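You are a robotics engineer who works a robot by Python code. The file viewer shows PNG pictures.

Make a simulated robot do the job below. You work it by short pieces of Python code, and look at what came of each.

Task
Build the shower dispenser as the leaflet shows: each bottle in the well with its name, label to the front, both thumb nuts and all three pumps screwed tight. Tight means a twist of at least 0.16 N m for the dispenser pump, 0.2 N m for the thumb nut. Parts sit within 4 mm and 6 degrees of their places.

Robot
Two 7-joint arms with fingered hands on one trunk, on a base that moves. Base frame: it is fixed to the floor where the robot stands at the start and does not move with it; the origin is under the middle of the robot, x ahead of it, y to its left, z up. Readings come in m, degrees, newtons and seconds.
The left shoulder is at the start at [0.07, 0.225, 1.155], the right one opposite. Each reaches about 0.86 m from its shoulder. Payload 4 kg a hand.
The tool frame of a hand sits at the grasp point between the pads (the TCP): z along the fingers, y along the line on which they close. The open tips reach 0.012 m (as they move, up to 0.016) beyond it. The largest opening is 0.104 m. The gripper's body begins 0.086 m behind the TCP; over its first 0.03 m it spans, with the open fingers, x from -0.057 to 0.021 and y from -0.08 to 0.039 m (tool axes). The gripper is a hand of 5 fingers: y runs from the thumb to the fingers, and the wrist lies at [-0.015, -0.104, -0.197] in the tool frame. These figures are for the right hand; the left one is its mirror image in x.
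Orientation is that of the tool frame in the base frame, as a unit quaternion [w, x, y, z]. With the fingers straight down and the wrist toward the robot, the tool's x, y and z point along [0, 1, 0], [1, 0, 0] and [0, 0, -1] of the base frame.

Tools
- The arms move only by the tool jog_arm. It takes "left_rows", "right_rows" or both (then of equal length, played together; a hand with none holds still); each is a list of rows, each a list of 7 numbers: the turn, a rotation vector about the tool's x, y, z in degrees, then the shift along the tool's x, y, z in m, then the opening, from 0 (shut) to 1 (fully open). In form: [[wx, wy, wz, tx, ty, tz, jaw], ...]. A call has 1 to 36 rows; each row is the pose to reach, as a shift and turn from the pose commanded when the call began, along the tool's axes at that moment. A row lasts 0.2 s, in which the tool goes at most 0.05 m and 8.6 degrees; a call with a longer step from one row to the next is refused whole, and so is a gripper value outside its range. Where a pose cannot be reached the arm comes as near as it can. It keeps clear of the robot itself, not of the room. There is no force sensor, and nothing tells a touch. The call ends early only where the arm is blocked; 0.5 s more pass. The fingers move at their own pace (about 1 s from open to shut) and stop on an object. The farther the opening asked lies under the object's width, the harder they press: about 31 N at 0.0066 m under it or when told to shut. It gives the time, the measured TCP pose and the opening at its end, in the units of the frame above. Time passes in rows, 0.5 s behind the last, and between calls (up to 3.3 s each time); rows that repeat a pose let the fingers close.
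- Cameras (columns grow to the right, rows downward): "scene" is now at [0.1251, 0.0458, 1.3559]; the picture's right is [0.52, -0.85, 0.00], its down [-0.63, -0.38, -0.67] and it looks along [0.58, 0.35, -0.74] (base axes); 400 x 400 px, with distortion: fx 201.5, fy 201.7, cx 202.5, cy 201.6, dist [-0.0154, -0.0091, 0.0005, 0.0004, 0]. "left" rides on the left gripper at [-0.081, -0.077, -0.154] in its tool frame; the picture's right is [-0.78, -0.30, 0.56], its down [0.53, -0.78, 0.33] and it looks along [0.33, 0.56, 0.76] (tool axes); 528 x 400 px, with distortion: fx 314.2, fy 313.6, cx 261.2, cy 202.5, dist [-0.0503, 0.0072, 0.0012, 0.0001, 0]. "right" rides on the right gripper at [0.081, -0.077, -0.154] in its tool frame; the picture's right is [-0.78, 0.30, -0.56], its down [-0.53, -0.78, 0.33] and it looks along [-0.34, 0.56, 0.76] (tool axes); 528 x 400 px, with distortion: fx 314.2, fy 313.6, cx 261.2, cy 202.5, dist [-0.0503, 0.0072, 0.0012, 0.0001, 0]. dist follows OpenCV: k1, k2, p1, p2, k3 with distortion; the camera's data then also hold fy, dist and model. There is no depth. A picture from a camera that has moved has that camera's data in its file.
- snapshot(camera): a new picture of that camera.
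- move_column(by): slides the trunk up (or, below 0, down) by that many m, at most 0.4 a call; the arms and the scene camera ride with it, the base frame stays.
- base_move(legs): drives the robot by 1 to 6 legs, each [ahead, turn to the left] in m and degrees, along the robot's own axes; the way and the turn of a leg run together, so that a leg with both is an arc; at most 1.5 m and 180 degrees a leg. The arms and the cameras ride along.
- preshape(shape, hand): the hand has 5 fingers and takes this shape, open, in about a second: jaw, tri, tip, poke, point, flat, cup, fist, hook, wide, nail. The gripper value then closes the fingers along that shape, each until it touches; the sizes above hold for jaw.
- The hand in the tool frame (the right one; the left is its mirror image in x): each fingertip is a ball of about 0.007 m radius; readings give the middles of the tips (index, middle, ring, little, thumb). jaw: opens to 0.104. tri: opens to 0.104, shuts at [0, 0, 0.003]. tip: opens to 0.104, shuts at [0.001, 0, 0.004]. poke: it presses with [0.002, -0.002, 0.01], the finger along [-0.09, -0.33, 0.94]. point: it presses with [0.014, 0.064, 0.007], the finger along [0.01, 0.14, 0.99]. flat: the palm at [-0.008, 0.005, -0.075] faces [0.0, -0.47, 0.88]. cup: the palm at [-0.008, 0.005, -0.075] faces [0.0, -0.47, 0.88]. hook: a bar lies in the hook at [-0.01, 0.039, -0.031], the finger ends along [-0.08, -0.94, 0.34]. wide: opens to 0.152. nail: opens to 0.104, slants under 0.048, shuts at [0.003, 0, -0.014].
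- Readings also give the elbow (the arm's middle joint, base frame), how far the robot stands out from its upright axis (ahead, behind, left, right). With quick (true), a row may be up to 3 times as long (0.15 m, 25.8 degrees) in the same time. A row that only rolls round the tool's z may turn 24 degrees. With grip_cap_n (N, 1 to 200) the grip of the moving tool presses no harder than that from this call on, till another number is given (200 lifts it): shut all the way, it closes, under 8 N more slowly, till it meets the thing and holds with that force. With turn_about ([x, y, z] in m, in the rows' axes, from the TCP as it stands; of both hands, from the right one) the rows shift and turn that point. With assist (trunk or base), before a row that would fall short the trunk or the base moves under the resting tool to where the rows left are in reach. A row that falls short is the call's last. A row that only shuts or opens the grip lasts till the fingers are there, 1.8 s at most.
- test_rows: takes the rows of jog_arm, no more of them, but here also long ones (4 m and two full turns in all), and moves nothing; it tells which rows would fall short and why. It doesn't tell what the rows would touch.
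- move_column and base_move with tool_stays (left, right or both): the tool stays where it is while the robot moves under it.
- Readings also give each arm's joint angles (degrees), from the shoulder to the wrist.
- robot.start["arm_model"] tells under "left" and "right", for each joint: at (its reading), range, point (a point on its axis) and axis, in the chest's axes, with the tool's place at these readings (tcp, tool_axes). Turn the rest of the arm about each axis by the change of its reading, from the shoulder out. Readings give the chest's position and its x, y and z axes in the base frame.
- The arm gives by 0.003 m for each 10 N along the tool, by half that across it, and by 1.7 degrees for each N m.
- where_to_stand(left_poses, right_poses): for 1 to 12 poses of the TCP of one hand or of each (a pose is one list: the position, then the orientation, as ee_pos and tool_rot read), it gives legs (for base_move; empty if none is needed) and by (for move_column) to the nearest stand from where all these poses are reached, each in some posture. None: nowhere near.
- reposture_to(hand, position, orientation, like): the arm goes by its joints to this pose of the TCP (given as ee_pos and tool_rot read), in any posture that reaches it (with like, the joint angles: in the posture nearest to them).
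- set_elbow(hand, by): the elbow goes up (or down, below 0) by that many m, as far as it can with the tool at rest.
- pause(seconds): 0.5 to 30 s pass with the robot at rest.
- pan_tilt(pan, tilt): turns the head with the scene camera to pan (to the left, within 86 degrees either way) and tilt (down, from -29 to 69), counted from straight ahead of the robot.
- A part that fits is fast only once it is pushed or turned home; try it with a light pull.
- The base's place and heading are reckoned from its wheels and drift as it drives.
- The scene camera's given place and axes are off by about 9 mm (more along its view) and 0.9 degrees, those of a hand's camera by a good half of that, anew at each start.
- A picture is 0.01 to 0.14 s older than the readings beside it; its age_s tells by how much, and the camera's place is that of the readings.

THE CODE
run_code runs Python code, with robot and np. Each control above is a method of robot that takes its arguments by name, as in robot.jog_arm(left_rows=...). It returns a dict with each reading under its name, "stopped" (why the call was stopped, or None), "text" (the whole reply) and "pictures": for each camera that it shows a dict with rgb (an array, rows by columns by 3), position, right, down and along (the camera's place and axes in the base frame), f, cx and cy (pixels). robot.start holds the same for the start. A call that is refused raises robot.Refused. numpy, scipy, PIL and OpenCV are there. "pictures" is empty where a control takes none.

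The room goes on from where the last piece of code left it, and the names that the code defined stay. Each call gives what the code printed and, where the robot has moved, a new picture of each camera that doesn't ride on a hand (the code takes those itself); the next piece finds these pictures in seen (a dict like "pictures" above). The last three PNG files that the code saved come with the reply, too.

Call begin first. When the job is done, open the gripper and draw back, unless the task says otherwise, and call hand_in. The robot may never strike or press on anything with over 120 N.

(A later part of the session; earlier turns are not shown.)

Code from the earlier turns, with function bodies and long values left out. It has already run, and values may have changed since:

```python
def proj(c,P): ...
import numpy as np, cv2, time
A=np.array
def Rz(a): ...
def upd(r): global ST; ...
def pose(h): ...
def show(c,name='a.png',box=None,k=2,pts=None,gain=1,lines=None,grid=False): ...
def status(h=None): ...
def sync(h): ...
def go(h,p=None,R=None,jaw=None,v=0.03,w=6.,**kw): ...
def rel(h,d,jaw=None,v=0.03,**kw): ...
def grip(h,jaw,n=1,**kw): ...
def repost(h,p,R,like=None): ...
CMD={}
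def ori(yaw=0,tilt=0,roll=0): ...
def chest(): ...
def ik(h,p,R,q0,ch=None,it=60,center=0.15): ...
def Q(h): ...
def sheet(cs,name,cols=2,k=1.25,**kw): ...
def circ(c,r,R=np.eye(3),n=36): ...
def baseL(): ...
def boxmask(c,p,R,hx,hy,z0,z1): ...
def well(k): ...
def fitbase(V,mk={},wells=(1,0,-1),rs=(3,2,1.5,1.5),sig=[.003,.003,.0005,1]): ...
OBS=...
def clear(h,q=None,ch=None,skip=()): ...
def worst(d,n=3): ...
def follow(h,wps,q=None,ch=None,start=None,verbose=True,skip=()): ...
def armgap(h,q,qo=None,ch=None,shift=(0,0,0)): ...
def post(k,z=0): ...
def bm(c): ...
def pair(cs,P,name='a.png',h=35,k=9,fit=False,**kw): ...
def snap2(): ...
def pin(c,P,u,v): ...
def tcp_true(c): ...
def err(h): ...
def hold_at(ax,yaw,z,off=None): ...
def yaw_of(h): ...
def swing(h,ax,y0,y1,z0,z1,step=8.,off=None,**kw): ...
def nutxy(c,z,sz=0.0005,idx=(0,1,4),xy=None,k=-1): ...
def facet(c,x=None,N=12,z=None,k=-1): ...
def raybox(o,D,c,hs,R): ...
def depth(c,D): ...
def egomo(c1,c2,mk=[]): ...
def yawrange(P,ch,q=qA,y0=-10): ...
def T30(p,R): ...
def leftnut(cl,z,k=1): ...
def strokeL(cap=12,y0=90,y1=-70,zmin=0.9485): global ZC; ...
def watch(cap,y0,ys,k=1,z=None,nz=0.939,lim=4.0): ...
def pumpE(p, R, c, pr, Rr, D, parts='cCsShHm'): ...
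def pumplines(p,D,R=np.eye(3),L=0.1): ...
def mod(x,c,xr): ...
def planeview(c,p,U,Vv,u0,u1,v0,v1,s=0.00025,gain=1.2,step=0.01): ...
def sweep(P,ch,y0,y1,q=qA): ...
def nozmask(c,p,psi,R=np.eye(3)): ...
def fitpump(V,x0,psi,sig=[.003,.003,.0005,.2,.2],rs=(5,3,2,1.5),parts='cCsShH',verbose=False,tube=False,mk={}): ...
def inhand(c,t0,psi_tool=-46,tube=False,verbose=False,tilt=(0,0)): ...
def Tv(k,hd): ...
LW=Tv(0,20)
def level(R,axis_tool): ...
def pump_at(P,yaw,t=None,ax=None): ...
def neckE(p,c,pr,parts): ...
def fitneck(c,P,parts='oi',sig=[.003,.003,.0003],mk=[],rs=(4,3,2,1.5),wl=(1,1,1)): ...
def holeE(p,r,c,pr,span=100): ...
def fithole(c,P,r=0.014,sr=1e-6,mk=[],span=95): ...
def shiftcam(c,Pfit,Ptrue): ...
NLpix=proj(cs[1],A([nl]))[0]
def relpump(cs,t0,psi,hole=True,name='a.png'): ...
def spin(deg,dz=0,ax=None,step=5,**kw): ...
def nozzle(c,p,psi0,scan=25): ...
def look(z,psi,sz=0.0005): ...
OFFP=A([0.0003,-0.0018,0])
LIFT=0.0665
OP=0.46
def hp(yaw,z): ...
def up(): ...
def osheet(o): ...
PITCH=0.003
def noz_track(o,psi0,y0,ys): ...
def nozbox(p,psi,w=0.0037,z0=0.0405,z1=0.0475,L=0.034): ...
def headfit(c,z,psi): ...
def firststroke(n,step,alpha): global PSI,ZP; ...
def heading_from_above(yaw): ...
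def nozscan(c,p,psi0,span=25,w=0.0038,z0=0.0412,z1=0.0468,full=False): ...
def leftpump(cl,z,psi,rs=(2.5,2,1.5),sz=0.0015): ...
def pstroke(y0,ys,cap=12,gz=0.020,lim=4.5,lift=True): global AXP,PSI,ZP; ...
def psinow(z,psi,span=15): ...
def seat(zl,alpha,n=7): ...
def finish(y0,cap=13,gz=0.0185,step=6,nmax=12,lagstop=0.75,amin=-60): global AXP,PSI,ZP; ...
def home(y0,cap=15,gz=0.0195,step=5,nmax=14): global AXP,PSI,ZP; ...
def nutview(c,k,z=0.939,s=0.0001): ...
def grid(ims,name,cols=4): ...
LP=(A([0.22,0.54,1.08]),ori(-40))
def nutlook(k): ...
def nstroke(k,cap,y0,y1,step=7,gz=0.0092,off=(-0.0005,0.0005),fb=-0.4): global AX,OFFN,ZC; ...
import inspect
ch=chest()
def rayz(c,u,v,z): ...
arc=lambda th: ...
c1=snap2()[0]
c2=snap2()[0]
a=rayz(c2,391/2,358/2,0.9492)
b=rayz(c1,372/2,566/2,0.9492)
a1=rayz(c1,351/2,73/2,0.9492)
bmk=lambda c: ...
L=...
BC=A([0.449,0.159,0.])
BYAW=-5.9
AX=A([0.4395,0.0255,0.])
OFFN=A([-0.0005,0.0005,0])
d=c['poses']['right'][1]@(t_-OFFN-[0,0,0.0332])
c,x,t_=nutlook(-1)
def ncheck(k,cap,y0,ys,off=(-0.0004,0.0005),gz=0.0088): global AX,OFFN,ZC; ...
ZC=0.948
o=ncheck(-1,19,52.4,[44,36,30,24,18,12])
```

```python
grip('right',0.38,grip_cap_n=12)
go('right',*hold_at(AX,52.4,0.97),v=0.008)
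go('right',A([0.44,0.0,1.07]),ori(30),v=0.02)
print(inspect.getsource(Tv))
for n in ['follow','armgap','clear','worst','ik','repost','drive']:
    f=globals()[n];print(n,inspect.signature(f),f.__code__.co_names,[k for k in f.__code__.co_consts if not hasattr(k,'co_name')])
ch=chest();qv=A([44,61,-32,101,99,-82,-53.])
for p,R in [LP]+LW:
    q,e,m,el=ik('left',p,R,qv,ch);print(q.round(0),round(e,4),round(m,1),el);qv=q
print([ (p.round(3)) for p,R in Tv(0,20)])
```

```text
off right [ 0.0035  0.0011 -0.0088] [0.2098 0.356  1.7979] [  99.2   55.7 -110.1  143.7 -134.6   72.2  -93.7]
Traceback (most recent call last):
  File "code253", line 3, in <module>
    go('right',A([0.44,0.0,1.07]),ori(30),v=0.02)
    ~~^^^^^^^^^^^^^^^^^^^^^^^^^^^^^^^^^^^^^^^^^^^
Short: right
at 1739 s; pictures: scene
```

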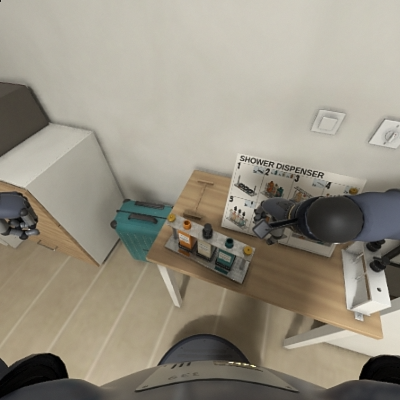

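```python
print(ST['text'][-600:] if 'text' in ST else None)
go('right',A([0.48,0.0,1.06]),ori(30),v=0.02,tol=0.02);print(err('right'));sync('right');status()
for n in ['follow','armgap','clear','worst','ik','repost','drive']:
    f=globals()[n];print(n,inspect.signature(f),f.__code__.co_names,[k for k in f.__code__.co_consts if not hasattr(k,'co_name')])
ch=chest();qv=A([44,61,-32,101,99,-82,-53.])
for p,R in [LP]+LW:
    q,e,m,el=ik('left',p,R,qv,ch);print(q.round(0),round(e,4),round(m,1),el);qv=q
print([ (p.round(3)) for p,R in Tv(0,20)])
```

```text
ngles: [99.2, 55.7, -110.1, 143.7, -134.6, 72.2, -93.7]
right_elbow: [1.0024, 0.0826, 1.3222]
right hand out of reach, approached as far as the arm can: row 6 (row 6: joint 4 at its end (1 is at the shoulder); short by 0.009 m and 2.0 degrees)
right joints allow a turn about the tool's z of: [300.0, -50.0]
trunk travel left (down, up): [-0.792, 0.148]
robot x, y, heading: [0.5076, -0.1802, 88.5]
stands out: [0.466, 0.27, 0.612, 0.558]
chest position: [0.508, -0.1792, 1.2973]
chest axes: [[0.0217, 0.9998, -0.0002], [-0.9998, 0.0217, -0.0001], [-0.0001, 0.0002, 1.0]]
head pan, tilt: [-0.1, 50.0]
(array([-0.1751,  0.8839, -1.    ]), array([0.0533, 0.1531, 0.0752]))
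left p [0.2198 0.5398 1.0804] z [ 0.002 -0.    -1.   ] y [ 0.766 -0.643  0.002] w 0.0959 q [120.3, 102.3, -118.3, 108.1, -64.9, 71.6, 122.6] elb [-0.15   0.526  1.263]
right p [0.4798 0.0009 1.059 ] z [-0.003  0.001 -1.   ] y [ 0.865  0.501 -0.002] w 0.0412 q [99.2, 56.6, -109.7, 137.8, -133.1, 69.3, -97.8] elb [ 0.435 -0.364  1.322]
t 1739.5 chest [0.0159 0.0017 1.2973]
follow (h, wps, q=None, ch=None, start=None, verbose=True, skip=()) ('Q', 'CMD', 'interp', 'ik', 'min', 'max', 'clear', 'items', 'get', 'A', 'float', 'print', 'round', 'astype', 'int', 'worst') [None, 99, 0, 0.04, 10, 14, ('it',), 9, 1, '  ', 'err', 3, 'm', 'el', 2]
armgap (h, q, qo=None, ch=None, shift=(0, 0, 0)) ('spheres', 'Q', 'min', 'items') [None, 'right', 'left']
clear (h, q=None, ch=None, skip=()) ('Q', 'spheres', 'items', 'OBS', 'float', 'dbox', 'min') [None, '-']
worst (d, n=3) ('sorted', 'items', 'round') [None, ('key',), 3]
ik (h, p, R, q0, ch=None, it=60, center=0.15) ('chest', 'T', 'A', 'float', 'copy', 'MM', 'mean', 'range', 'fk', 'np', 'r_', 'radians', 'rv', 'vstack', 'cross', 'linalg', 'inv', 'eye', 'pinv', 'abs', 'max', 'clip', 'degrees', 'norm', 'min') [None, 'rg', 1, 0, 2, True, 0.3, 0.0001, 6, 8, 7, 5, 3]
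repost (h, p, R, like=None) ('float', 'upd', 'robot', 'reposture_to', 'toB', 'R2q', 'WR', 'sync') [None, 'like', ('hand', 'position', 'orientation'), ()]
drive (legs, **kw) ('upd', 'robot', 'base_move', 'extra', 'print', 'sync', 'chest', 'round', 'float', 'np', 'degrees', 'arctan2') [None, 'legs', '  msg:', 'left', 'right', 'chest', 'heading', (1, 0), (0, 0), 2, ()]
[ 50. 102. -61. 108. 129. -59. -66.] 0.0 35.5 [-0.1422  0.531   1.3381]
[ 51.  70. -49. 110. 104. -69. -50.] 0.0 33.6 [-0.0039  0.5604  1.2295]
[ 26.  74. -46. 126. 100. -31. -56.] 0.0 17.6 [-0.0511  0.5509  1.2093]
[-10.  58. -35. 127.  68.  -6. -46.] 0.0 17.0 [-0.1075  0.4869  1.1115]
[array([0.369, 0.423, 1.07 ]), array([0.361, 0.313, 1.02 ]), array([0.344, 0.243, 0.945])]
at 1739 s; pictures: scene
```

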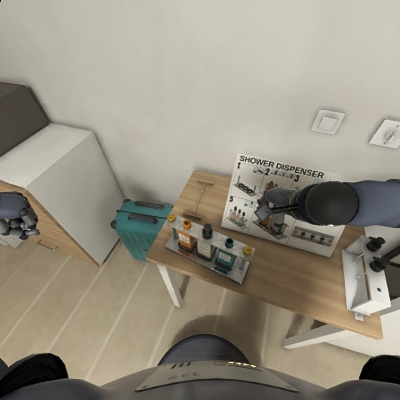

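```python
print(OBS)
repost('left',*LP,like=[50,102,-61,108,129,-59,-66]);status()
```

```text
{'leaf': (array([ 0.6605, -0.0601,  0.9359]), [0.21, 0.15, 0.003], array([[-0.0316,  0.5023,  0.8641],
       [ 0.9995,  0.0179,  0.0261],
       [-0.0024,  0.8645, -0.5026]])), 'door': ([0.535, -0.95, 1], [0.022, 0.44, 1], array([[ 0.9996, -0.0297,  0.    ],
       [ 0.0297,  0.9996,  0.    ],
       [ 0.    ,  0.    ,  1.    ]])), 'handle': ([0.49, -0.64, 1.01], [0.06, 0.09, 0.03], array([[1., 0., 0.],
       [0., 1., 0.],
       [0., 0., 1.]])), 'wall': ([1.0, -0.1, 1], [0.101, 2, 1], array([[ 0.9996, -0.0297,  0.    ],
       [ 0.0297,  0.9996,  0.    ],
       [ 0.    ,  0.    ,  1.    ]])), 'switch': ([0.89, -0.26, 1.17], [0.025, 0.16, 0.08], array([[1., 0., 0.],
       [0., 1., 0.],
       [0., 0., 1.]])), 'mirror': ([0.9, -0.75, 1.2], [0.03, 0.25, 0.8], array([[1., 0., 0.],
       [0., 1., 0.],
       [0., 0., 1.]])), 'pumps': ([0.538, -0.353, 0.88], [0.09, 0.03, 0.087], array([[ 0.9998, -0.0209,  0.    ],
       [ 0.0209,  0.9998,  0.    ],
       [ 0.    ,  0.    ,  1.    ]])), 'disp': ([0.4614, 0.1607, 0.88], [0.03, 0.155, 0.08], array([[ 0.9996, -0.0297,  0.    ],
       [ 0.0297,  0.9996,  0.    ],
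       [ 0.    ,  0.    ,  1.    ]])), 'table': ([0.63, -0.025, 0.78], [0.26, 0.4, 0.02], array([[ 0.9996, -0.0297,  0.    ],
       [ 0.0297,  0.9996,  0.    ],
       [ 0.    ,  0.    ,  1.    ]])), 'rack': ([0.545, -0.353, 0.86], [0.12, 0.04, 0.058], array([[ 0.9998, -0.0209,  0.    ],
       [ 0.0209,  0.9998,  0.    ],
       [ 0.    ,  0.    ,  1.    ]])), 'strut': ([0.72, -0.06, 0.89], [0.05, 0.19, 0.1], array([[ 0.9996, -0.0297,  0.    ],
       [ 0.0297,  0.9996,  0.    ],
       [ 0.    ,  0.    ,  1.    ]]))}
left p [0.221  0.5404 1.0804] z [-0.002  0.    -1.   ] y [ 0.764 -0.645 -0.002] w 0.0959 q [51.2, 101.7, -61.7, 107.8, 128.2, -59.1, -65.9] elb [-0.142  0.529  1.339]
right p [0.4797 0.0012 1.0589] z [-0.001  0.002 -1.   ] y [0.866 0.499 0.   ] w 0.0412 q [98.5, 56.5, -110.0, 137.7, -134.1, 69.1, -97.4] elb [ 0.435 -0.363  1.322]
t 1744.7 chest [0.0173 0.0018 1.3017]
at 1745 s; pictures: scene
```

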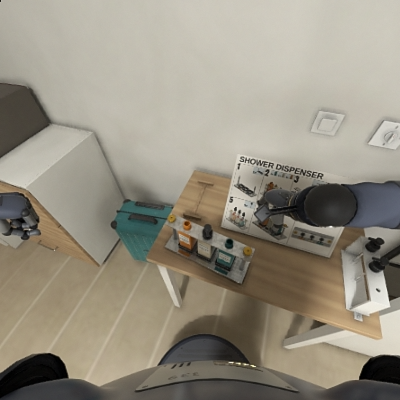

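```python
OBS['disp']=([BC[0],BC[1],0.88],[0.03,0.155,0.08],Rz(BYAW))
LWrel=[(p-A([0.460,0.159,0]),R) for p,R in LW]
def LV(N,dh=0): return [(A([N[0],N[1],0])+Rz(dh)@p,Rz(dh)@R) for p,R in LWrel]
NK=A([0.4487,0.1592,0.9548])
W_=LV(NK);r=follow('left',W_)
ql=ik('left',*W_[2],A([-10,58,-35,127,68,-6,-46.]))[0]
q=Q('right')
for y in range(90,-150,-15):
    for z in (0.957,1.004):
        q,e,m,el=ik('right',A([0.452,0.159,z]),ori(y),q if y<90 else A([89.6,5.9,-116.4,87.5,-122.3,35.9,-125.6]));print(y,z,round(e,4),round(m),np.round(armgap('right',q,ql),3),worst(clear('right',q,skip=('disp',)),1),end=' | ')
    print()
```

```text
[ 55  74 -55 112 106 -65 -52] err 0.0 m 31 el [-0.02  0.56  1.25] [('palm-disp', 0.176), ('wrist-disp', 0.248), ('palm-table', 0.309)]
   [ 34  78 -57 128 105 -25 -60] err 0.0 m 16 el [-0.05  0.56  1.24] [('palm-disp', 0.136), ('wrist-disp', 0.187), ('palm-table', 0.249)]
   [ 20  70 -74 127  96  15 -67] err 0.0 m 14 el [-0.05  0.54  1.18] [('palm-disp', 0.1), ('wrist-disp', 0.168), ('palm-table', 0.174)]
Traceback (most recent call last):
  File "code256", line 10, in <module>
    q,e,m,el=ik('right',A([0.452,0.159,z]),ori(y),q if y<90 else A([89.6,5.9,-116.4,87.5,-122.3,35.9,-125.6]));print(y,z,round(e,4),round(m),np.round(armgap('right',q,ql),3),worst(clear('right',q,skip=('disp',)),1),end=' | ')
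                                                                                                                                             ~~~~~~~~^^^^^^^^^^^^^^^^^^^^^^^^
numpy._core._exceptions._UFuncNoLoopError: ufunc 'multiply' did not contain a loop with signature matching types (dtype('<U32'), dtype('float64')) -> None
at 1745 s; pictures: none, as the robot has not moved
```

```python
for w in W_:
    go('left',*w,v=0.03);print(Q('left').round(0),err('left')[0].round(1))
ql=Q('left');q=A([89.6,5.9,-116.4,87.5,-122.3,35.9,-125.6])
for y in range(85,-150,-15):
    for z in (0.957,1.004):
        q,e,m,el=ik('right',A([0.452,0.159,z]),ori(y),q);print(y,z,round(e,4),round(m),armgap('right',q,ql),worst(clear('right',q,skip=('disp',)),1),end=' | ')
    print()
cs=snap2();show(cs[1],'a.png',k=2,gain=1.2,lines=[circ(NK,0.012),circ(np.r_[NK[:2],0.9375],0.0164)]);print(proj(cs[1],A([NK])),NLpix)
```

```text
[ 54.  74. -55. 112. 106. -65. -51.] [ 1.3 -0.4 -1.4]
[ 35.  78. -59. 128. 104. -24. -59.] [0.1 0.3 0.4]
[-11.  61. -37. 128.  55.  -2. -33.] [-1.6 -1.4 -0.1]
85 0.957 0.0 24 (0.09735537831979454, 'palm/palm') [('palm-strut', 0.158)] | 85 1.004 0.0 18 (0.10280547554815334, 'palm/palm') [('palm-strut', 0.171)] | 
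70 0.957 0.0 30 (0.10364237005249131, 'cam/palm') [('palm-leaf', 0.151)] | 70 1.004 0.0 29 (0.11246975114241319, 'palm/palm') [('palm-strut', 0.165)] | 
55 0.957 0.0 20 (0.08338173447983228, 'cam/palm') [('palm-strut', 0.144)] | 55 1.004 0.0 26 (0.12167850047350985, 'cam/palm') [('palm-strut', 0.158)] | 
40 0.957 0.0 17 (0.06893952996830167, 'cam/palm') [('palm-strut', 0.14)] | 40 1.004 0.0 25 (0.1107164990363632, 'cam/palm') [('palm-strut', 0.155)] | 
25 0.957 0.0 21 (0.05823158160420697, 'cam/palm') [('palm-strut', 0.142)] | 25 1.004 0.0 26 (0.09984454848215897, 'cam/palm') [('palm-strut', 0.156)] | 
10 0.957 0.0 29 (0.05223964038441638, 'cam/palm') [('palm-strut', 0.148)] | 10 1.004 0.0 29 (0.09557649726353294, 'cam/palm') [('palm-strut', 0.162)] | 
-5 0.957 0.0 27 (0.05775563745972591, 'cam/palm') [('palm-strut', 0.157)] | -5 1.004 0.0 29 (0.08959559454358515, 'palm/palm') [('palm-strut', 0.17)] | 
-20 0.957 0.0 24 (0.07029460978377593, 'palm/palm') [('palm-strut', 0.156)] | -20 1.004 0.0 25 (0.0857355684905968, 'palm/palm') [('palm-strut', 0.169)] | 
-35 0.957 0.0 21 (0.0665933312035465, 'wrist/palm') [('palm-strut', 0.159)] | -35 1.004 0.0 21 (0.08523670724178067, 'palm/palm') [('palm-strut', 0.172)] | 
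-50 0.957 0.0 18 (0.06367921934776348, 'wrist/palm') [('palm-strut', 0.165)] | -50 1.004 0.0 19 (0.08137393079150738, 'palm/palm') [('palm-strut', 0.177)] | 
-65 0.957 0.0 16 (0.05758417759443933, 'palm/palm') [('palm-strut', 0.173)] | -65 1.004 0.0 16 (0.07315129291611351, 'palm/palm') [('palm-strut', 0.185)] | 
-80 0.957 0.0 14 (0.0574331192299828, 'palm/palm') [('palm-strut', 0.182)] | -80 1.004 0.0 14 (0.06976062139601776, 'palm/palm') [('palm-strut', 0.194)] | 
-95 0.957 0.0 13 (0.06452031462560079, 'palm/palm') [('cam-leaf', 0.172)] | -95 1.004 0.0 12 (0.07187348126846943, 'palm/palm') [('cam-leaf', 0.193)] | 
-110 0.957 0.0 12 (0.0724678820883517, 'palm/palm') [('cam-leaf', 0.151)] | -110 1.004 0.0 12 (0.07906362946994085, 'palm/palm') [('cam-leaf', 0.173)] | 
-125 0.957 0.0 13 (0.07967610607627901, 'palm/palm') [('cam-leaf', 0.138)] | -125 1.004 0.0 12 (0.08958803108460595, 'palm/palm') [('cam-leaf', 0.161)] | 
-140 0.957 0.0 16 (0.07119613681101344, 'palm/palm') [('cam-strut', 0.132)] | -140 1.004 0.0 14 (0.08137390135089748, 'palm/palm') [('cam-leaf', 0.159)] | 
[[254.7934 184.6622]] [260.802  170.1921]
at 1749 s; pictures: scene, a.png
```

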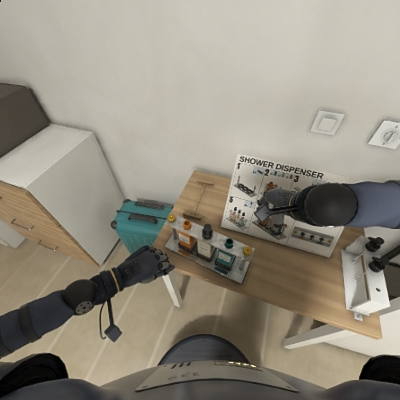

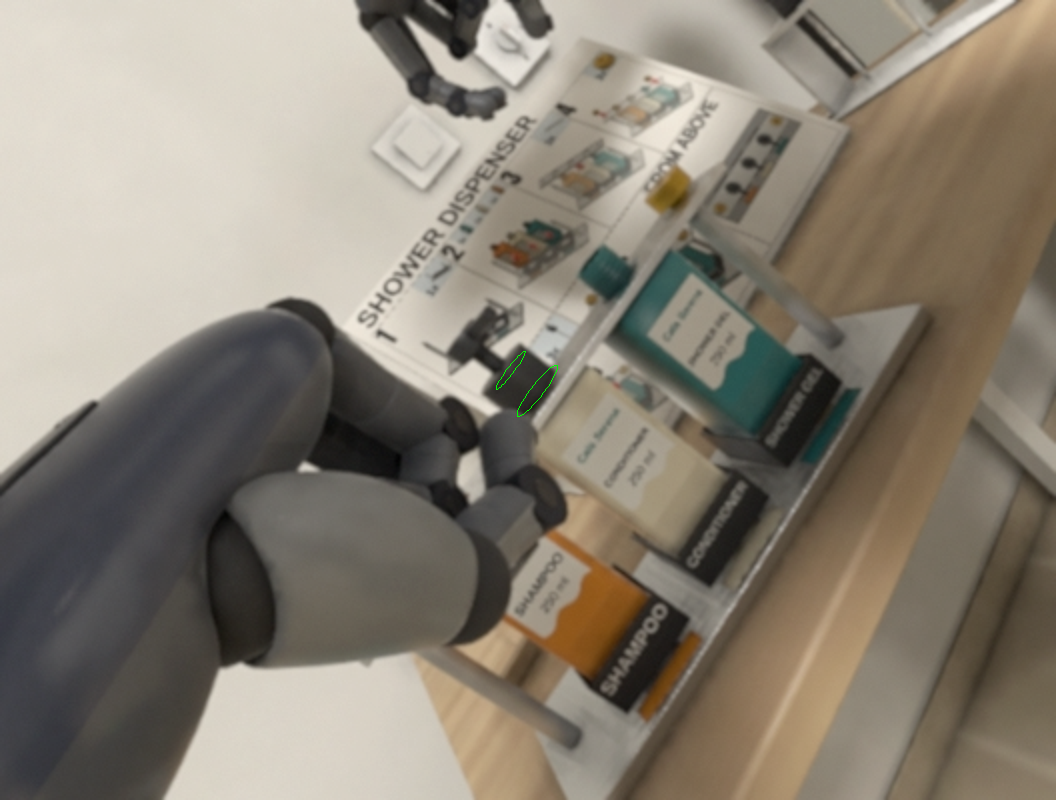

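```python
go('left',W_[2][0]+A([0,0.018,0]),W_[2][1],v=0.01)
AXP=A([0.4525,0.159,0.]);ZP=0.9375;PSI=198.5
grip('right',OP)
go('right',*hp(60,1.05),v=0.04);go('right',*hp(60,ZP+LIFT),v=0.02)
def setleft(z,psi):
    global NLpix
    cl=snap2()[1];P=np.r_[NK[:2]+[0,-0.0007],z]
    x=fitpump([cl],np.r_[P,0,0],psi,sig=[.003,.003,.003,.3,.3],rs=(6,4,3,2,1.5))
    NLpix=proj(cl,A([x[:3]+NK-P]))[0];print(x,NLpix);return cl
cl=setleft(0.9375,PSI)
cs,xl,x,d=look(ZP,PSI);print(xl,x,d,nozscan(cs[0],x[:3],PSI,15))
pair(cs,NK+[0,0,0.008],'a.png',h=46,k=7,gain=1.4,fit=True);
```

```text
[ 0.4494  0.1593  0.9346 -0.0048 -0.208 ] [265.1641 174.033 ]
[ 0.4486  0.1583  0.9391 -0.3094 -0.3103] [ 0.4491  0.1597  0.9392 -0.0902 -0.06  ] [0.4503 0.1578 0.9398] 199.0
at 1753 s; pictures: scene, a.png
```

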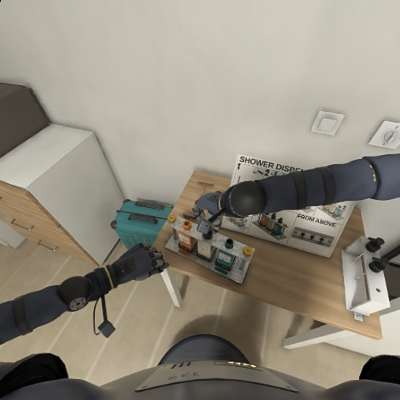

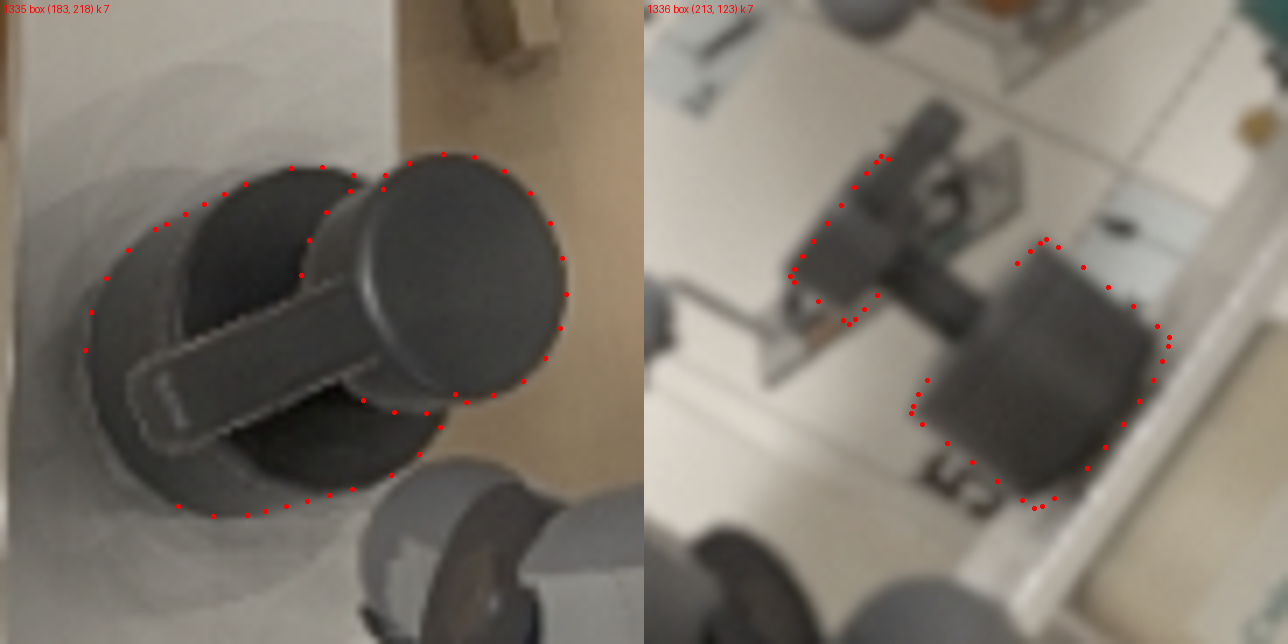

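```python
def setleft(z,psi,n=3):
    global NLpix
    for i in range(n):
        cl=snap2()[1];pin(cl,NK,*NLpix);P=np.r_[NK[:2]+[0,-0.0007],z]
        x=fitpump([cl],np.r_[P,0,0],psi,sig=[.002,.002,.002,.3,.3],rs=(3,2,1.5))
        NLpix=proj(cl,A([x[:3]+NK-P]))[0];print(x,NLpix)
    return cl
cl=setleft(0.9375,PSI)
cs,xl,x,d=look(ZP,PSI);print(xl,x,d,nozscan(cs[0],x[:3],PSI,15))
pair(cs,NK+[0,0,0.008],'a.png',h=46,k=7,gain=1.4,fit=True);
```

```text
[ 0.4489  0.1581  0.9395  0.0017 -0.0422] [263.8241 172.5499]
[ 0.45    0.1583  0.9381  0.0621 -0.0067] [263.1315 172.2175]
[ 0.4499  0.1581  0.9373  0.07   -0.0014] [263.1005 172.2362]
[0.4488 0.1584 0.9374 0.1868 0.0878] [ 0.4498  0.1599  0.9381 -0.0787  0.0524] [0.4509 0.158  0.9386] 199.0
at 1753 s; pictures: a.png
```

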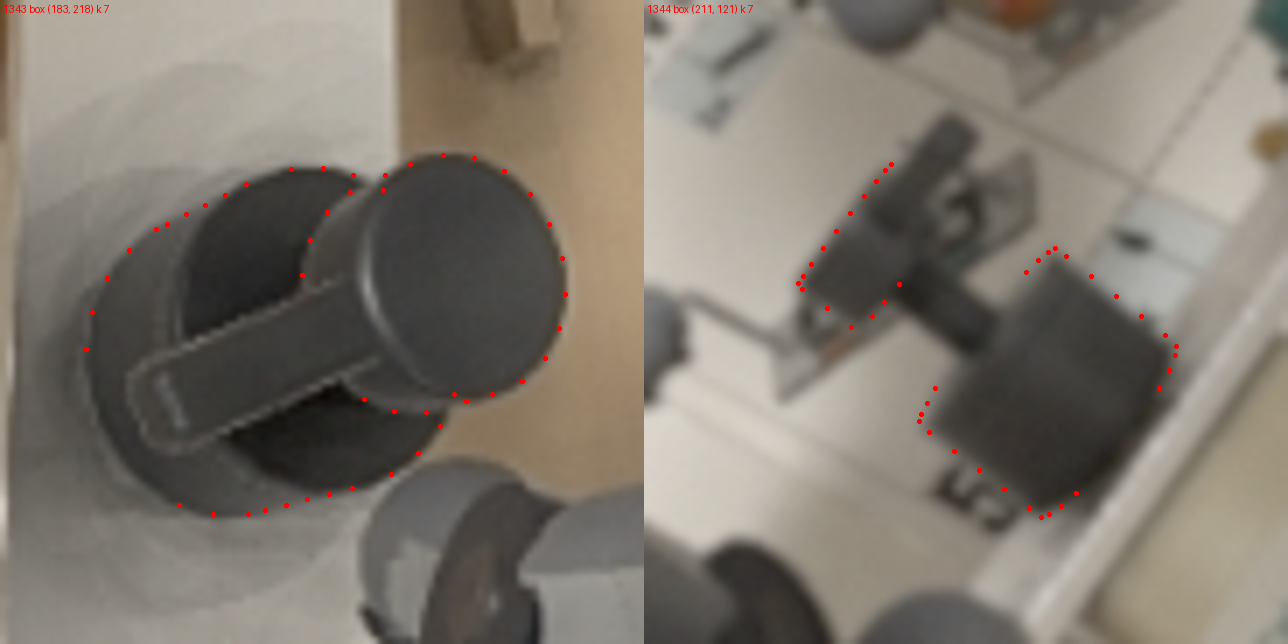

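```python
PSI=199.;AXP=A([0.4515,0.1585,0.]);TOT0=PSI
o=pstroke(-65,[-55,-45,-35,-25,-10,30,80],cap=15,gz=0.0205)
sheet([k[0] for k in (o[0],o[3],o[-3],o[-1])],'s.png',k=2.4,box=(170,170,370,350),gain=1.6)
```

```text
alpha 186 psi 199.0 z 0.9374 (exp 0.9375) in tool [-0.7 -2.1 19.5] axis [0.451  0.1587] yawerr -0.09
   -55 z 0.9375 err [-1.   1.2 -0.7] [-0.02 -0.47 -0.34] [[8.4, 19.1], [-8.6, 17.9], [2.7, -21.7]]
   -45 z 0.9382 err [-1.9 -1.3  0.6] [-0.18 -0.31 -0.57] [[8.4, 19.1], [-8.3, 17.1], [4.6, -21.5]]
   -35 z 0.9381 err [0.2 1.6 0.2] [ 0.2  -0.25 -0.23] [[8.8, 18.1], [-9.5, 19.1], [-2.2, -22.3]]
   -25 z 0.9382 err [-0.4  1.2  0. ] [ 0.1  -0.35  0.07] [[8.8, 18.1], [-9.5, 19.1], [-2.0, -22.0]]
   -10 z 0.9383 err [-0.3  0.6 -0. ] [ 0.05 -0.46 -0.1 ] [[8.8, 18.1], [-9.5, 19.1], [0.0, -22.1]]
   30 z 0.9388 err [-0.3  0.  -0.1] [-0.21 -0.36  0.08] [[7.5, 18.6], [-8.6, 19.7], [0.0, -22.1]]
   80 z 0.9390 err [-0.4  0.1 -1.4] [-0.07 -0.09 -0.  ] [[9.0, 18.9], [-9.3, 17.7], [-0.9, -21.9]]
  open z 0.9386 (exp 0.9387) springback [-0.494  0.04   1.265 -0.007 -0.007  0.038] psi 344.0
at 1774 s; pictures: scene, s.png
```

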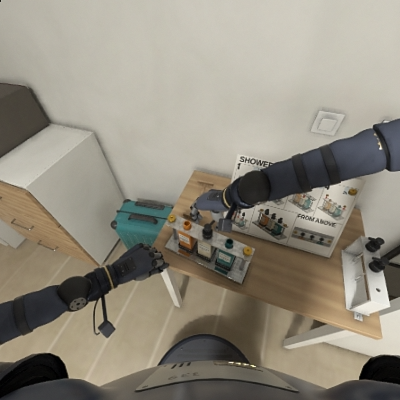

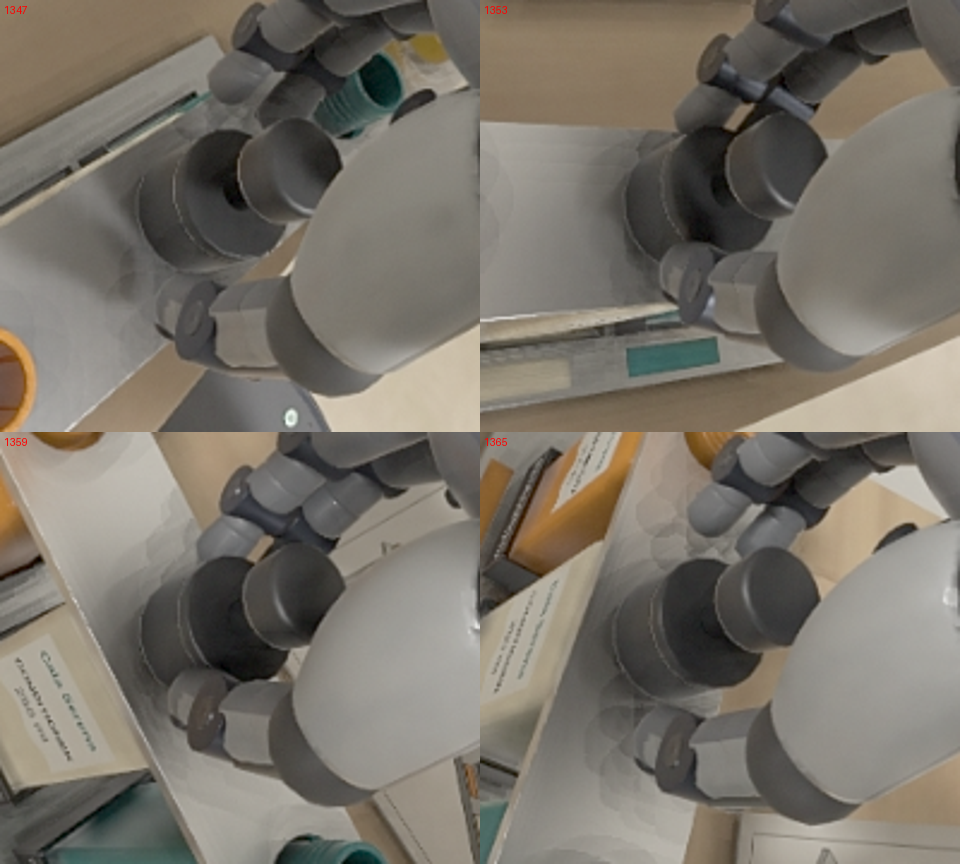

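```python
o=pstroke(-100,[-40,20,80],cap=11,gz=0.0185)
print('PSI',PSI)
y0=float(np.clip(PSI-90+180-360,-110,-60));print(y0)
o2=pstroke(y0,[-30,25,80],cap=11,gz=0.0205)
sheet([k[0] for k in (o[0],o[-1],o2[0],o2[-1])],'s.png',k=2.4,box=(170,170,370,350),gain=1.6)
```

```text
alpha 6 psi 336.0 z 0.9383 (exp 0.9387) in tool [-0.4 -1.8 18.4] axis [0.4512 0.1591] yawerr 0.10
   -40 z 0.9398 err [-1.4  1.3 -0.3] [-0.17 -0.32 -0.26] [[8.3, 18.8], [-9.0, 17.6], [-0.1, -22.3]]
   20 z 0.9403 err [-1.1  0.4 -1. ] [-0.24 -0.34 -0.02] [[8.3, 18.8], [-9.0, 17.6], [-0.1, -22.3]]
   80 z 0.9402 err [0.1 0.8 0.3] [-0.14 -0.18 -0.  ] [[8.3, 18.8], [-9.8, 18.6], [-0.1, -22.3]]
  open z 0.9399 (exp 0.9402) springback [-1.355 -0.204  0.153 -0.031  0.101 -0.124] psi 516.0
PSI 156.0
-110.0
alpha 184 psi 156.0 z 0.9398 (exp 0.9401) in tool [ 0.2 -1.2 20.8] axis [0.4515 0.1595] yawerr 0.10
   -30 z 0.9413 err [-1.   1.5 -1.2] [-0.03 -0.34 -0.21] [[9.3, 18.4], [-8.9, 18.4], [0.1, -22.1]]
   25 z 0.9417 err [-0.8  0.3 -1.7] [-0.32 -0.14  0.25] [[9.3, 17.8], [-8.9, 18.4], [1.0, -23.2]]
   80 z 0.9421 err [-1.  -0.  -1.5] [-0.29 -0.36 -0.26] [[9.3, 17.8], [-8.3, 16.2], [1.0, -23.2]]
  open z 0.9415 (exp 0.9417) springback [-0.529 -0.042  0.648  0.061  0.065  0.028] psi 346.0
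at 1819 s; pictures: scene, s.png
```

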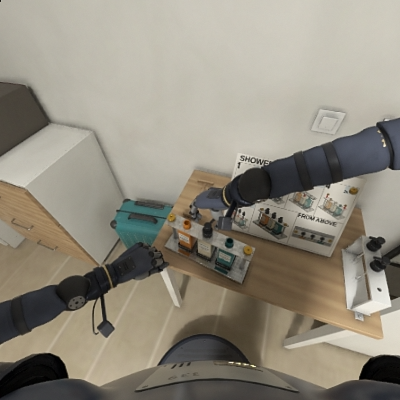

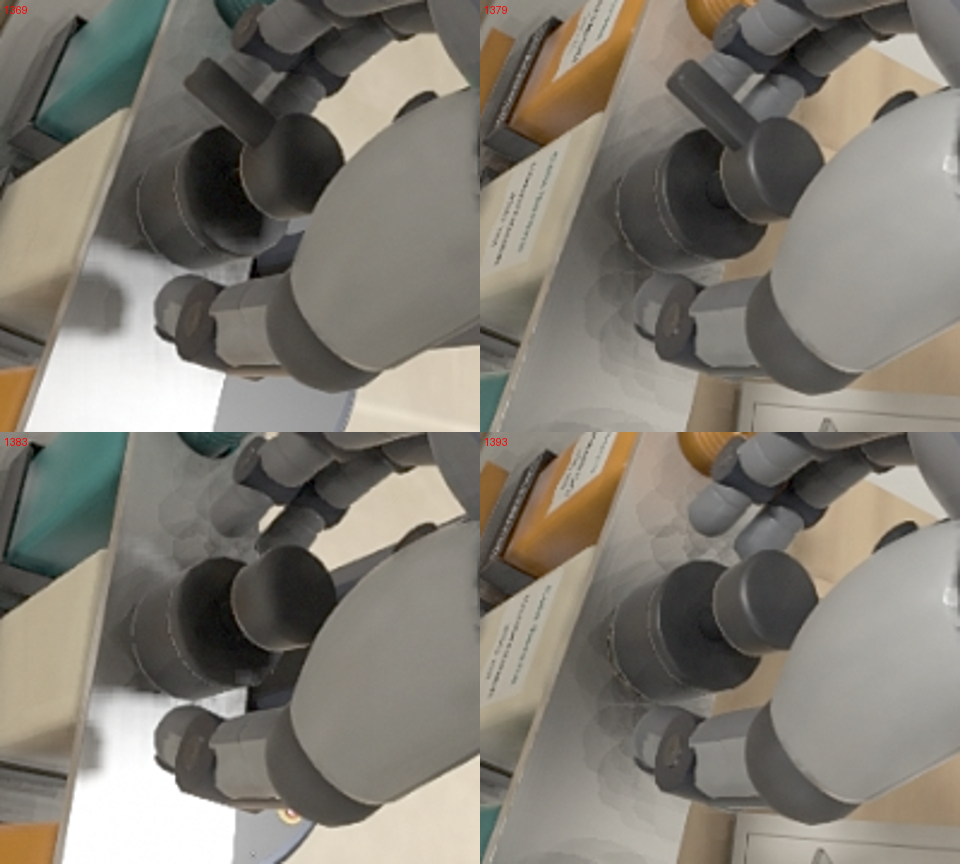

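```python
o=pstroke(-100,[-10,80],cap=11,gz=0.0185)
print('PSI',PSI)
y0=float(np.clip(PSI-90+180-360,-110,-60));y1=y0+(336-PSI);print(y0,y1)
o2=pstroke(y0,[-20,y1],cap=11,gz=0.0205)
sheet([k[0] for k in (o[0],o[-1],o2[0],o2[-1])],'s.png',k=2.4,box=(170,170,370,350),gain=1.6)
```

```text
alpha 4 psi 339.0 z 0.9416 (exp 0.9416) in tool [ 0.5 -1.8 17.5] axis [0.451  0.1591] yawerr -0.00
   -10 z 0.9430 err [-1.8  0.7  0.9] [-0.16 -0.71 -0.1 ] [[8.6, 17.5], [-8.6, 17.2], [0.8, -21.7]]
   80 z 0.9434 err [-0.1  1.8 -0.9] [ 0.19 -0.31  0.1 ] [[8.6, 17.5], [-7.5, 17.0], [-0.6, -22.2]]
  open z 0.9432 (exp 0.9431) springback [-0.439 -0.108  0.634 -0.122  0.264  0.03 ] psi 520.0
PSI 160.0
-110.0 66.0
alpha 180 psi 160.0 z 0.9432 (exp 0.9431) in tool [-0.4 -1.8 20.3] axis [0.4511 0.159 ] yawerr -0.00
   -20 z 0.9445 err [-0.3  0.9 -0.4] [-0.11 -0.23 -0.1 ] [[9.2, 17.5], [-9.3, 18.6], [-0.4, -22.1]]
   66.0 z 0.9449 err [-1.2  0.3 -0.5] [-0.17 -0.32  0.15] [[9.2, 17.5], [-9.3, 18.6], [-0.6, -23.6]]
  open z 0.9444 (exp 0.9446) springback [ 0.768  0.291  1.412  0.108 -0.065 -0.184] psi 336.0
at 1861 s; pictures: scene, s.png
```

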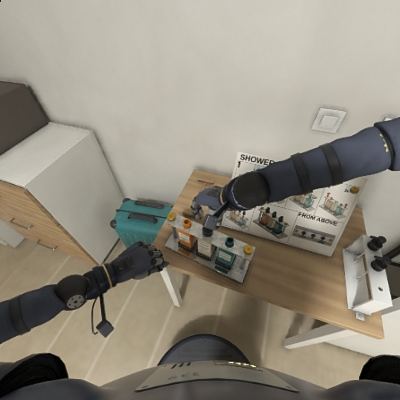

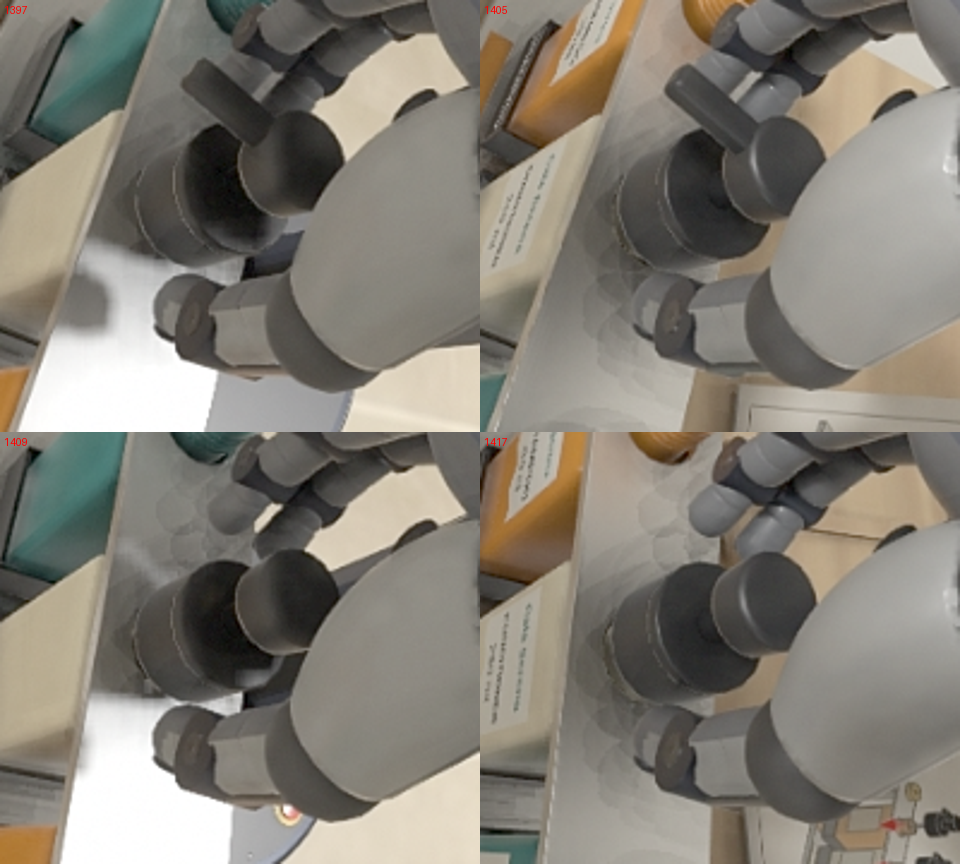

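```python
y0=-82
swing('right',AXP,yaw_of('right'),y0,ZP+LIFT,ZP+LIFT,off=OFFP)
go('right',*hp(y0,ZP+0.034),v=0.01)
cs,xl,x,d=look(ZP,PSI);AXP[:2]=0.5*AXP[:2]+0.5*d[:2];dz=d[2]-x[2]
go('right',*hp(y0,ZP+dz+0.018),v=0.005)
cs,xl,x,d=look(ZP,PSI);PSI=nozscan(cs[0],x[:3],PSI,15);t=pose('right')[1].T@(x[:3]-tcp_true(cs[0]));alpha=(y0+90-PSI+180)%360-180;print(PSI,alpha,t)
grip('right',0.0,grip_cap_n=12)
cs=snap2();xl=leftpump(cs[1],ZP,PSI);xi,t=inhand(cs[0],t,psi_tool=alpha);PRE0=xl[2]-(CMD['right'][0][2]-t[2]);print(xl,xi,t,PRE0)
for st in (45,25,25):
    spin(st,PITCH*st/360);PSI+=st;ZP+=PITCH*st/360
    cs=snap2();xl=leftpump(cs[1],ZP,PSI);print(round(PSI%360),xl[:3],err('right')[0].round(1),err('right')[1].round(2))
PSI%=360
for i in range(2):
    rel('right',[0,0,0.002],v=0.002);cs=snap2();xl=leftpump(cs[1],xl[2]+0.001,PSI,rs=(4,3,2,1.5),sz=0.003);print('pull',xl[:3],err('right')[0].round(1),inhand(cs[0],t,psi_tool=alpha)[1])
pair(cs,NK+[0,0,0.008],'a.png',h=46,k=7,gain=1.4,fit=True);
```

```text
336.5 31.5 [-0.0002 -0.0015  0.0188]
[ 0.4491  0.1596  0.9449 -0.5836 -0.0459] [0.449  0.1624 0.9454 1.9879 0.8123] [-0.0006 -0.0035  0.0182] 0.0008700287654290761
22 [0.4486 0.1582 0.9456] [-0.   1.   0.6] [-0.17 -0.44 -0.08]
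46 [0.4487 0.1586 0.946 ] [-1.2  1.2 -0.1] [-0.19 -0.48 -0.02]
72 [0.4487 0.1581 0.9465] [-1.1 -0.8  1.2] [-0.19 -0.54 -0.13]
pull [0.4486 0.1581 0.9483] [-0.7  1.3  1. ] [-0.0007 -0.0018  0.017 ]
pull [0.4486 0.1582 0.9502] [-0.6  0.5  1.1] [-0.0005 -0.0019  0.0166]
at 1875 s; pictures: scene, a.png
```

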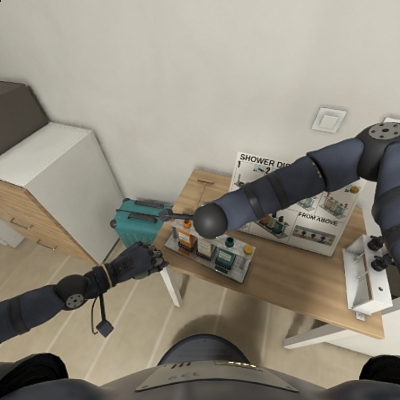

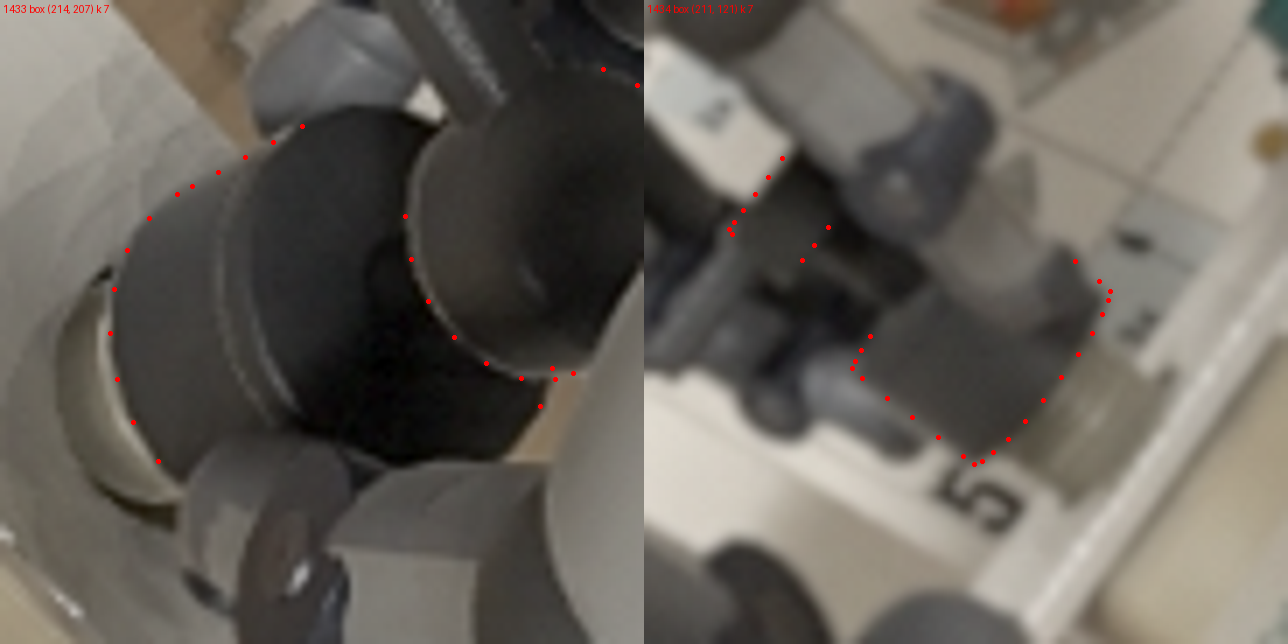

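```python
for i in range(2):
    rel('right',[0,0,0.004],v=0.002);cs=snap2();xl=leftpump(cs[1],xl[2]+0.004,PSI,rs=(4,3,2,1.5),sz=0.003);xi,ti=inhand(cs[0],t,psi_tool=alpha);print('lift',xl[:3],err('right')[0].round(1),ti,xi[3:])
t=ti;p=nozscan(cs[0],xi[:3],PSI,15);print('psi',p,PSI);PSI=0.5*(p+PSI)
spin(-1-PSI);PSI=-1.
cs=snap2();xi,t=inhand(cs[0],t,psi_tool=alpha);print(xi,t,nozscan(cs[0],xi[:3],PSI,15),yaw_of('right'))
HOFF=A([0.,0.]);x=relpump(cs,t,PSI)
```

```text
lift [0.4488 0.1586 0.9532] [-1.2  0.2 -0.6] [-0.0004 -0.0021  0.0165] [-0.905   0.5103]
lift [0.4486 0.1584 0.9584] [-1.5  0.5  1.7] [-0.0005 -0.0019  0.0169] [-1.166   0.7123]
psi 68.5 71.5
[0.4487 0.1604 0.9581 0.535  2.0938] [-0.0012 -0.0022  0.0167] -1.5 -58.00000000000001
pins [ 0.3 -0.2  0.1] [-0.3 -0.9 -0. ] pump-neck mm [ 0.44 -0.88  2.69] tilt [-1.1  1.5]
at 1880 s; pictures: scene, a.png
```

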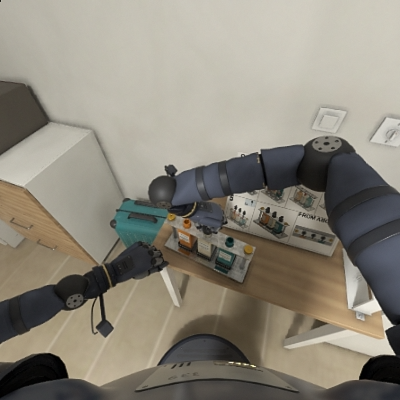

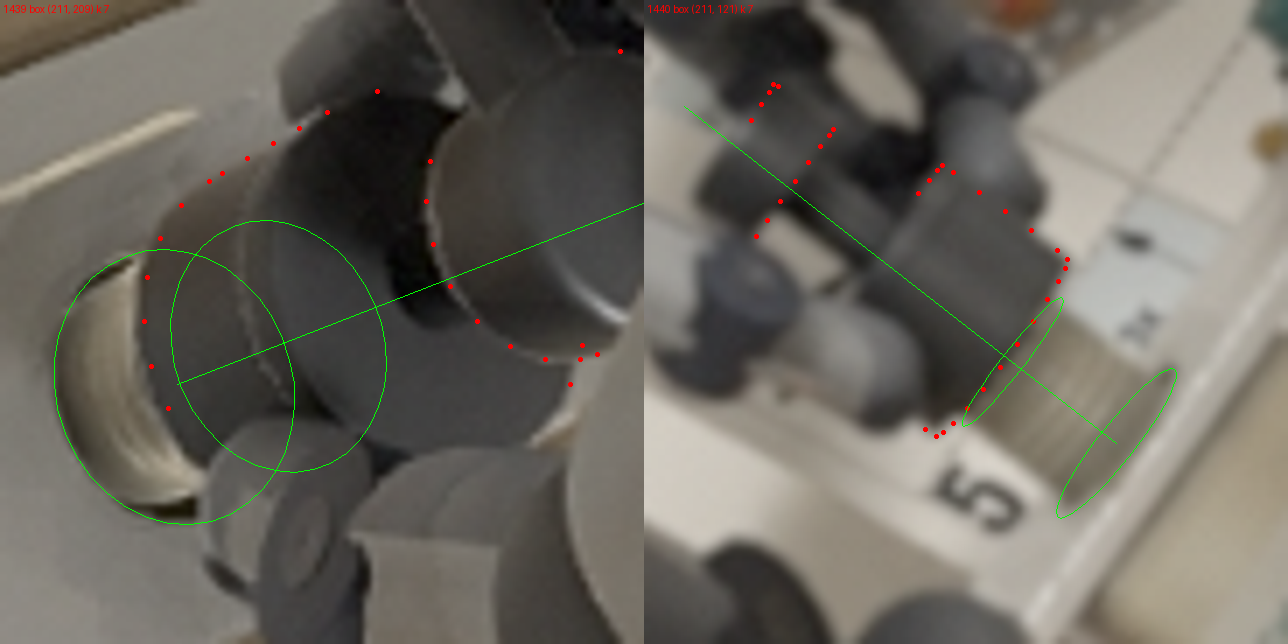

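```python
xl=leftpump(cs[1],0.9578,PSI,rs=(4,3,2,1.5),sz=0.003);PRE0=xl[2]-(CMD['right'][0][2]-t[2]);print(xl,PRE0)
alpha=yaw_of('right')+90-PSI
zl,o=seat(xl[2],alpha)
pair(o[-1],NK+[0,0,0.008],'a.png',h=46,k=7,gain=1.4,fit=True);print(nozscan(o[-1][0],inhand(o[-1][0],t,psi_tool=alpha)[0][:3],PSI,15))
```

```text
[ 0.4485  0.158   0.9579  0.2039 -0.56  ] -0.0005309062120364416
[0.4485 0.1582 0.9541] -3.8 pre -0.8 err [-1.1  2.6  1.1] in hand [-1.6 -2.  17.2] [1.3 1.7]
[0.4484 0.158  0.9522] -1.9 pre 0.3 err [-1.4  0.3  0.2] in hand [-1.3 -2.  17.2] [1.  1.9]
[0.4484 0.1576 0.9488] -3.4 pre -0.1 err [-1.3  0.4  1. ] in hand [-1.5 -2.  17.2] [0.8 2.2]
[0.4484 0.1578 0.9477] -1.1 pre 0.8 err [0.  1.3 1. ] in hand [-1.6 -1.9 17.2] [0.7 2.2]
[0.4486 0.158  0.9451] -2.6 pre 0.2 err [-0.9  1.9  0.4] in hand [-1.3 -2.3 17. ] [1.  1.8]
[0.4486 0.1581 0.9451] -0.1 pre 2.2 err [-0.8  2.4  1.9] in hand [-1.2 -2.7 16.9] [1.6 1.9]
5.0
at 1885 s; pictures: scene, a.png
```

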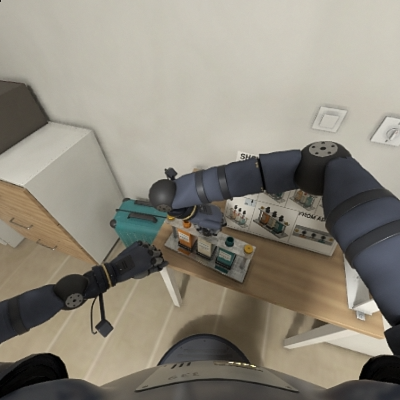

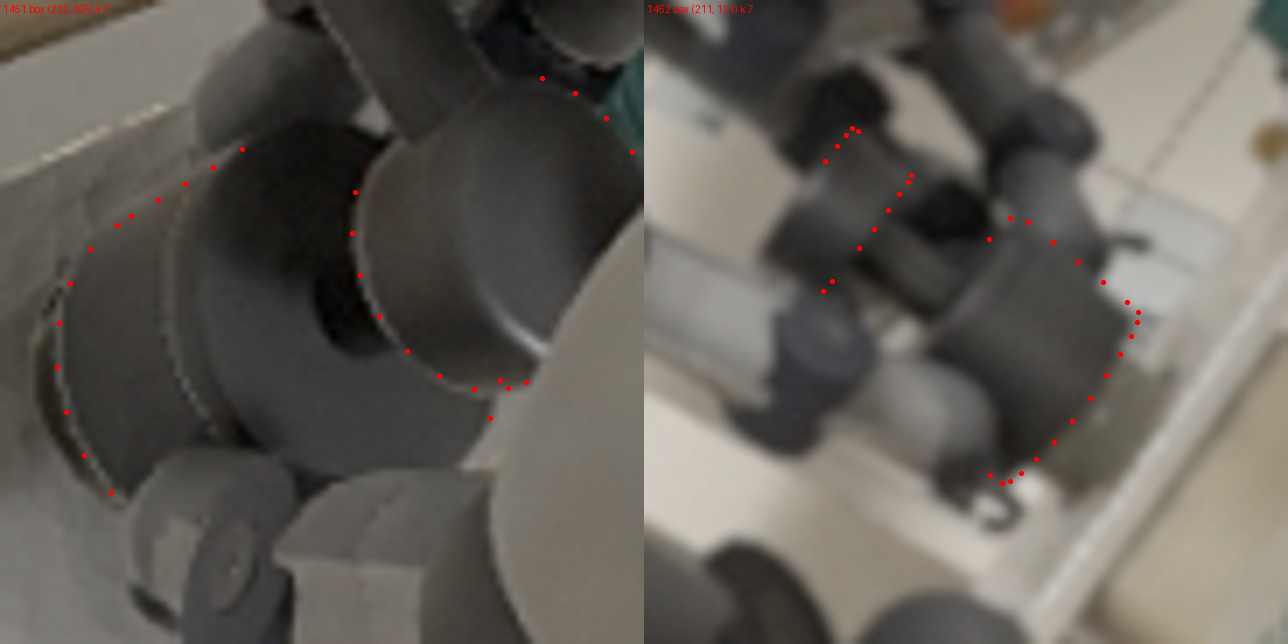

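```python
o=firststroke(3,20,alpha)
cs=o[-1];p,c,pp=psinow(ZP,PSI,20);print(PSI,p)
show(c,'c.png',box=(190,170,330,310),k=6,gain=2,lines=nozbox(pp,p));
```

```text
-78 [0.4488 0.1589 0.9448] err [-0.8  1.3  2.4] [-0.22 -0.66  0.25] in hand [-1.4 -3.2 16.2] [2.2 1.3] [  81.   -3. -103.   77.  -97.  113.   -1.]
-98 [0.449  0.1594 0.9446] err [-1.7  1.5  2.6] [-0.26 -0.52 -0.  ] in hand [-1.1 -2.8 16.8] [2.6 0.3] [ 79.  -3. -99.  69. -90. 115.  13.]
-118 [0.4488 0.1591 0.9442] err [-1.4  0.6  2.4] [-0.43 -0.38  0.08] in hand [-1.1 -3.2 16.3] [ 1.2 -0.9] [ 77.  -2. -95.  64. -84. 114.  28.]
pull [0.4487 0.1587 0.9448] [-0.4 -0.2 -1. ]
open 0.944018075749845 [0.4503 0.1599 0.9454]
-61.0 -49.0
at 1891 s; pictures: scene, c.png
```

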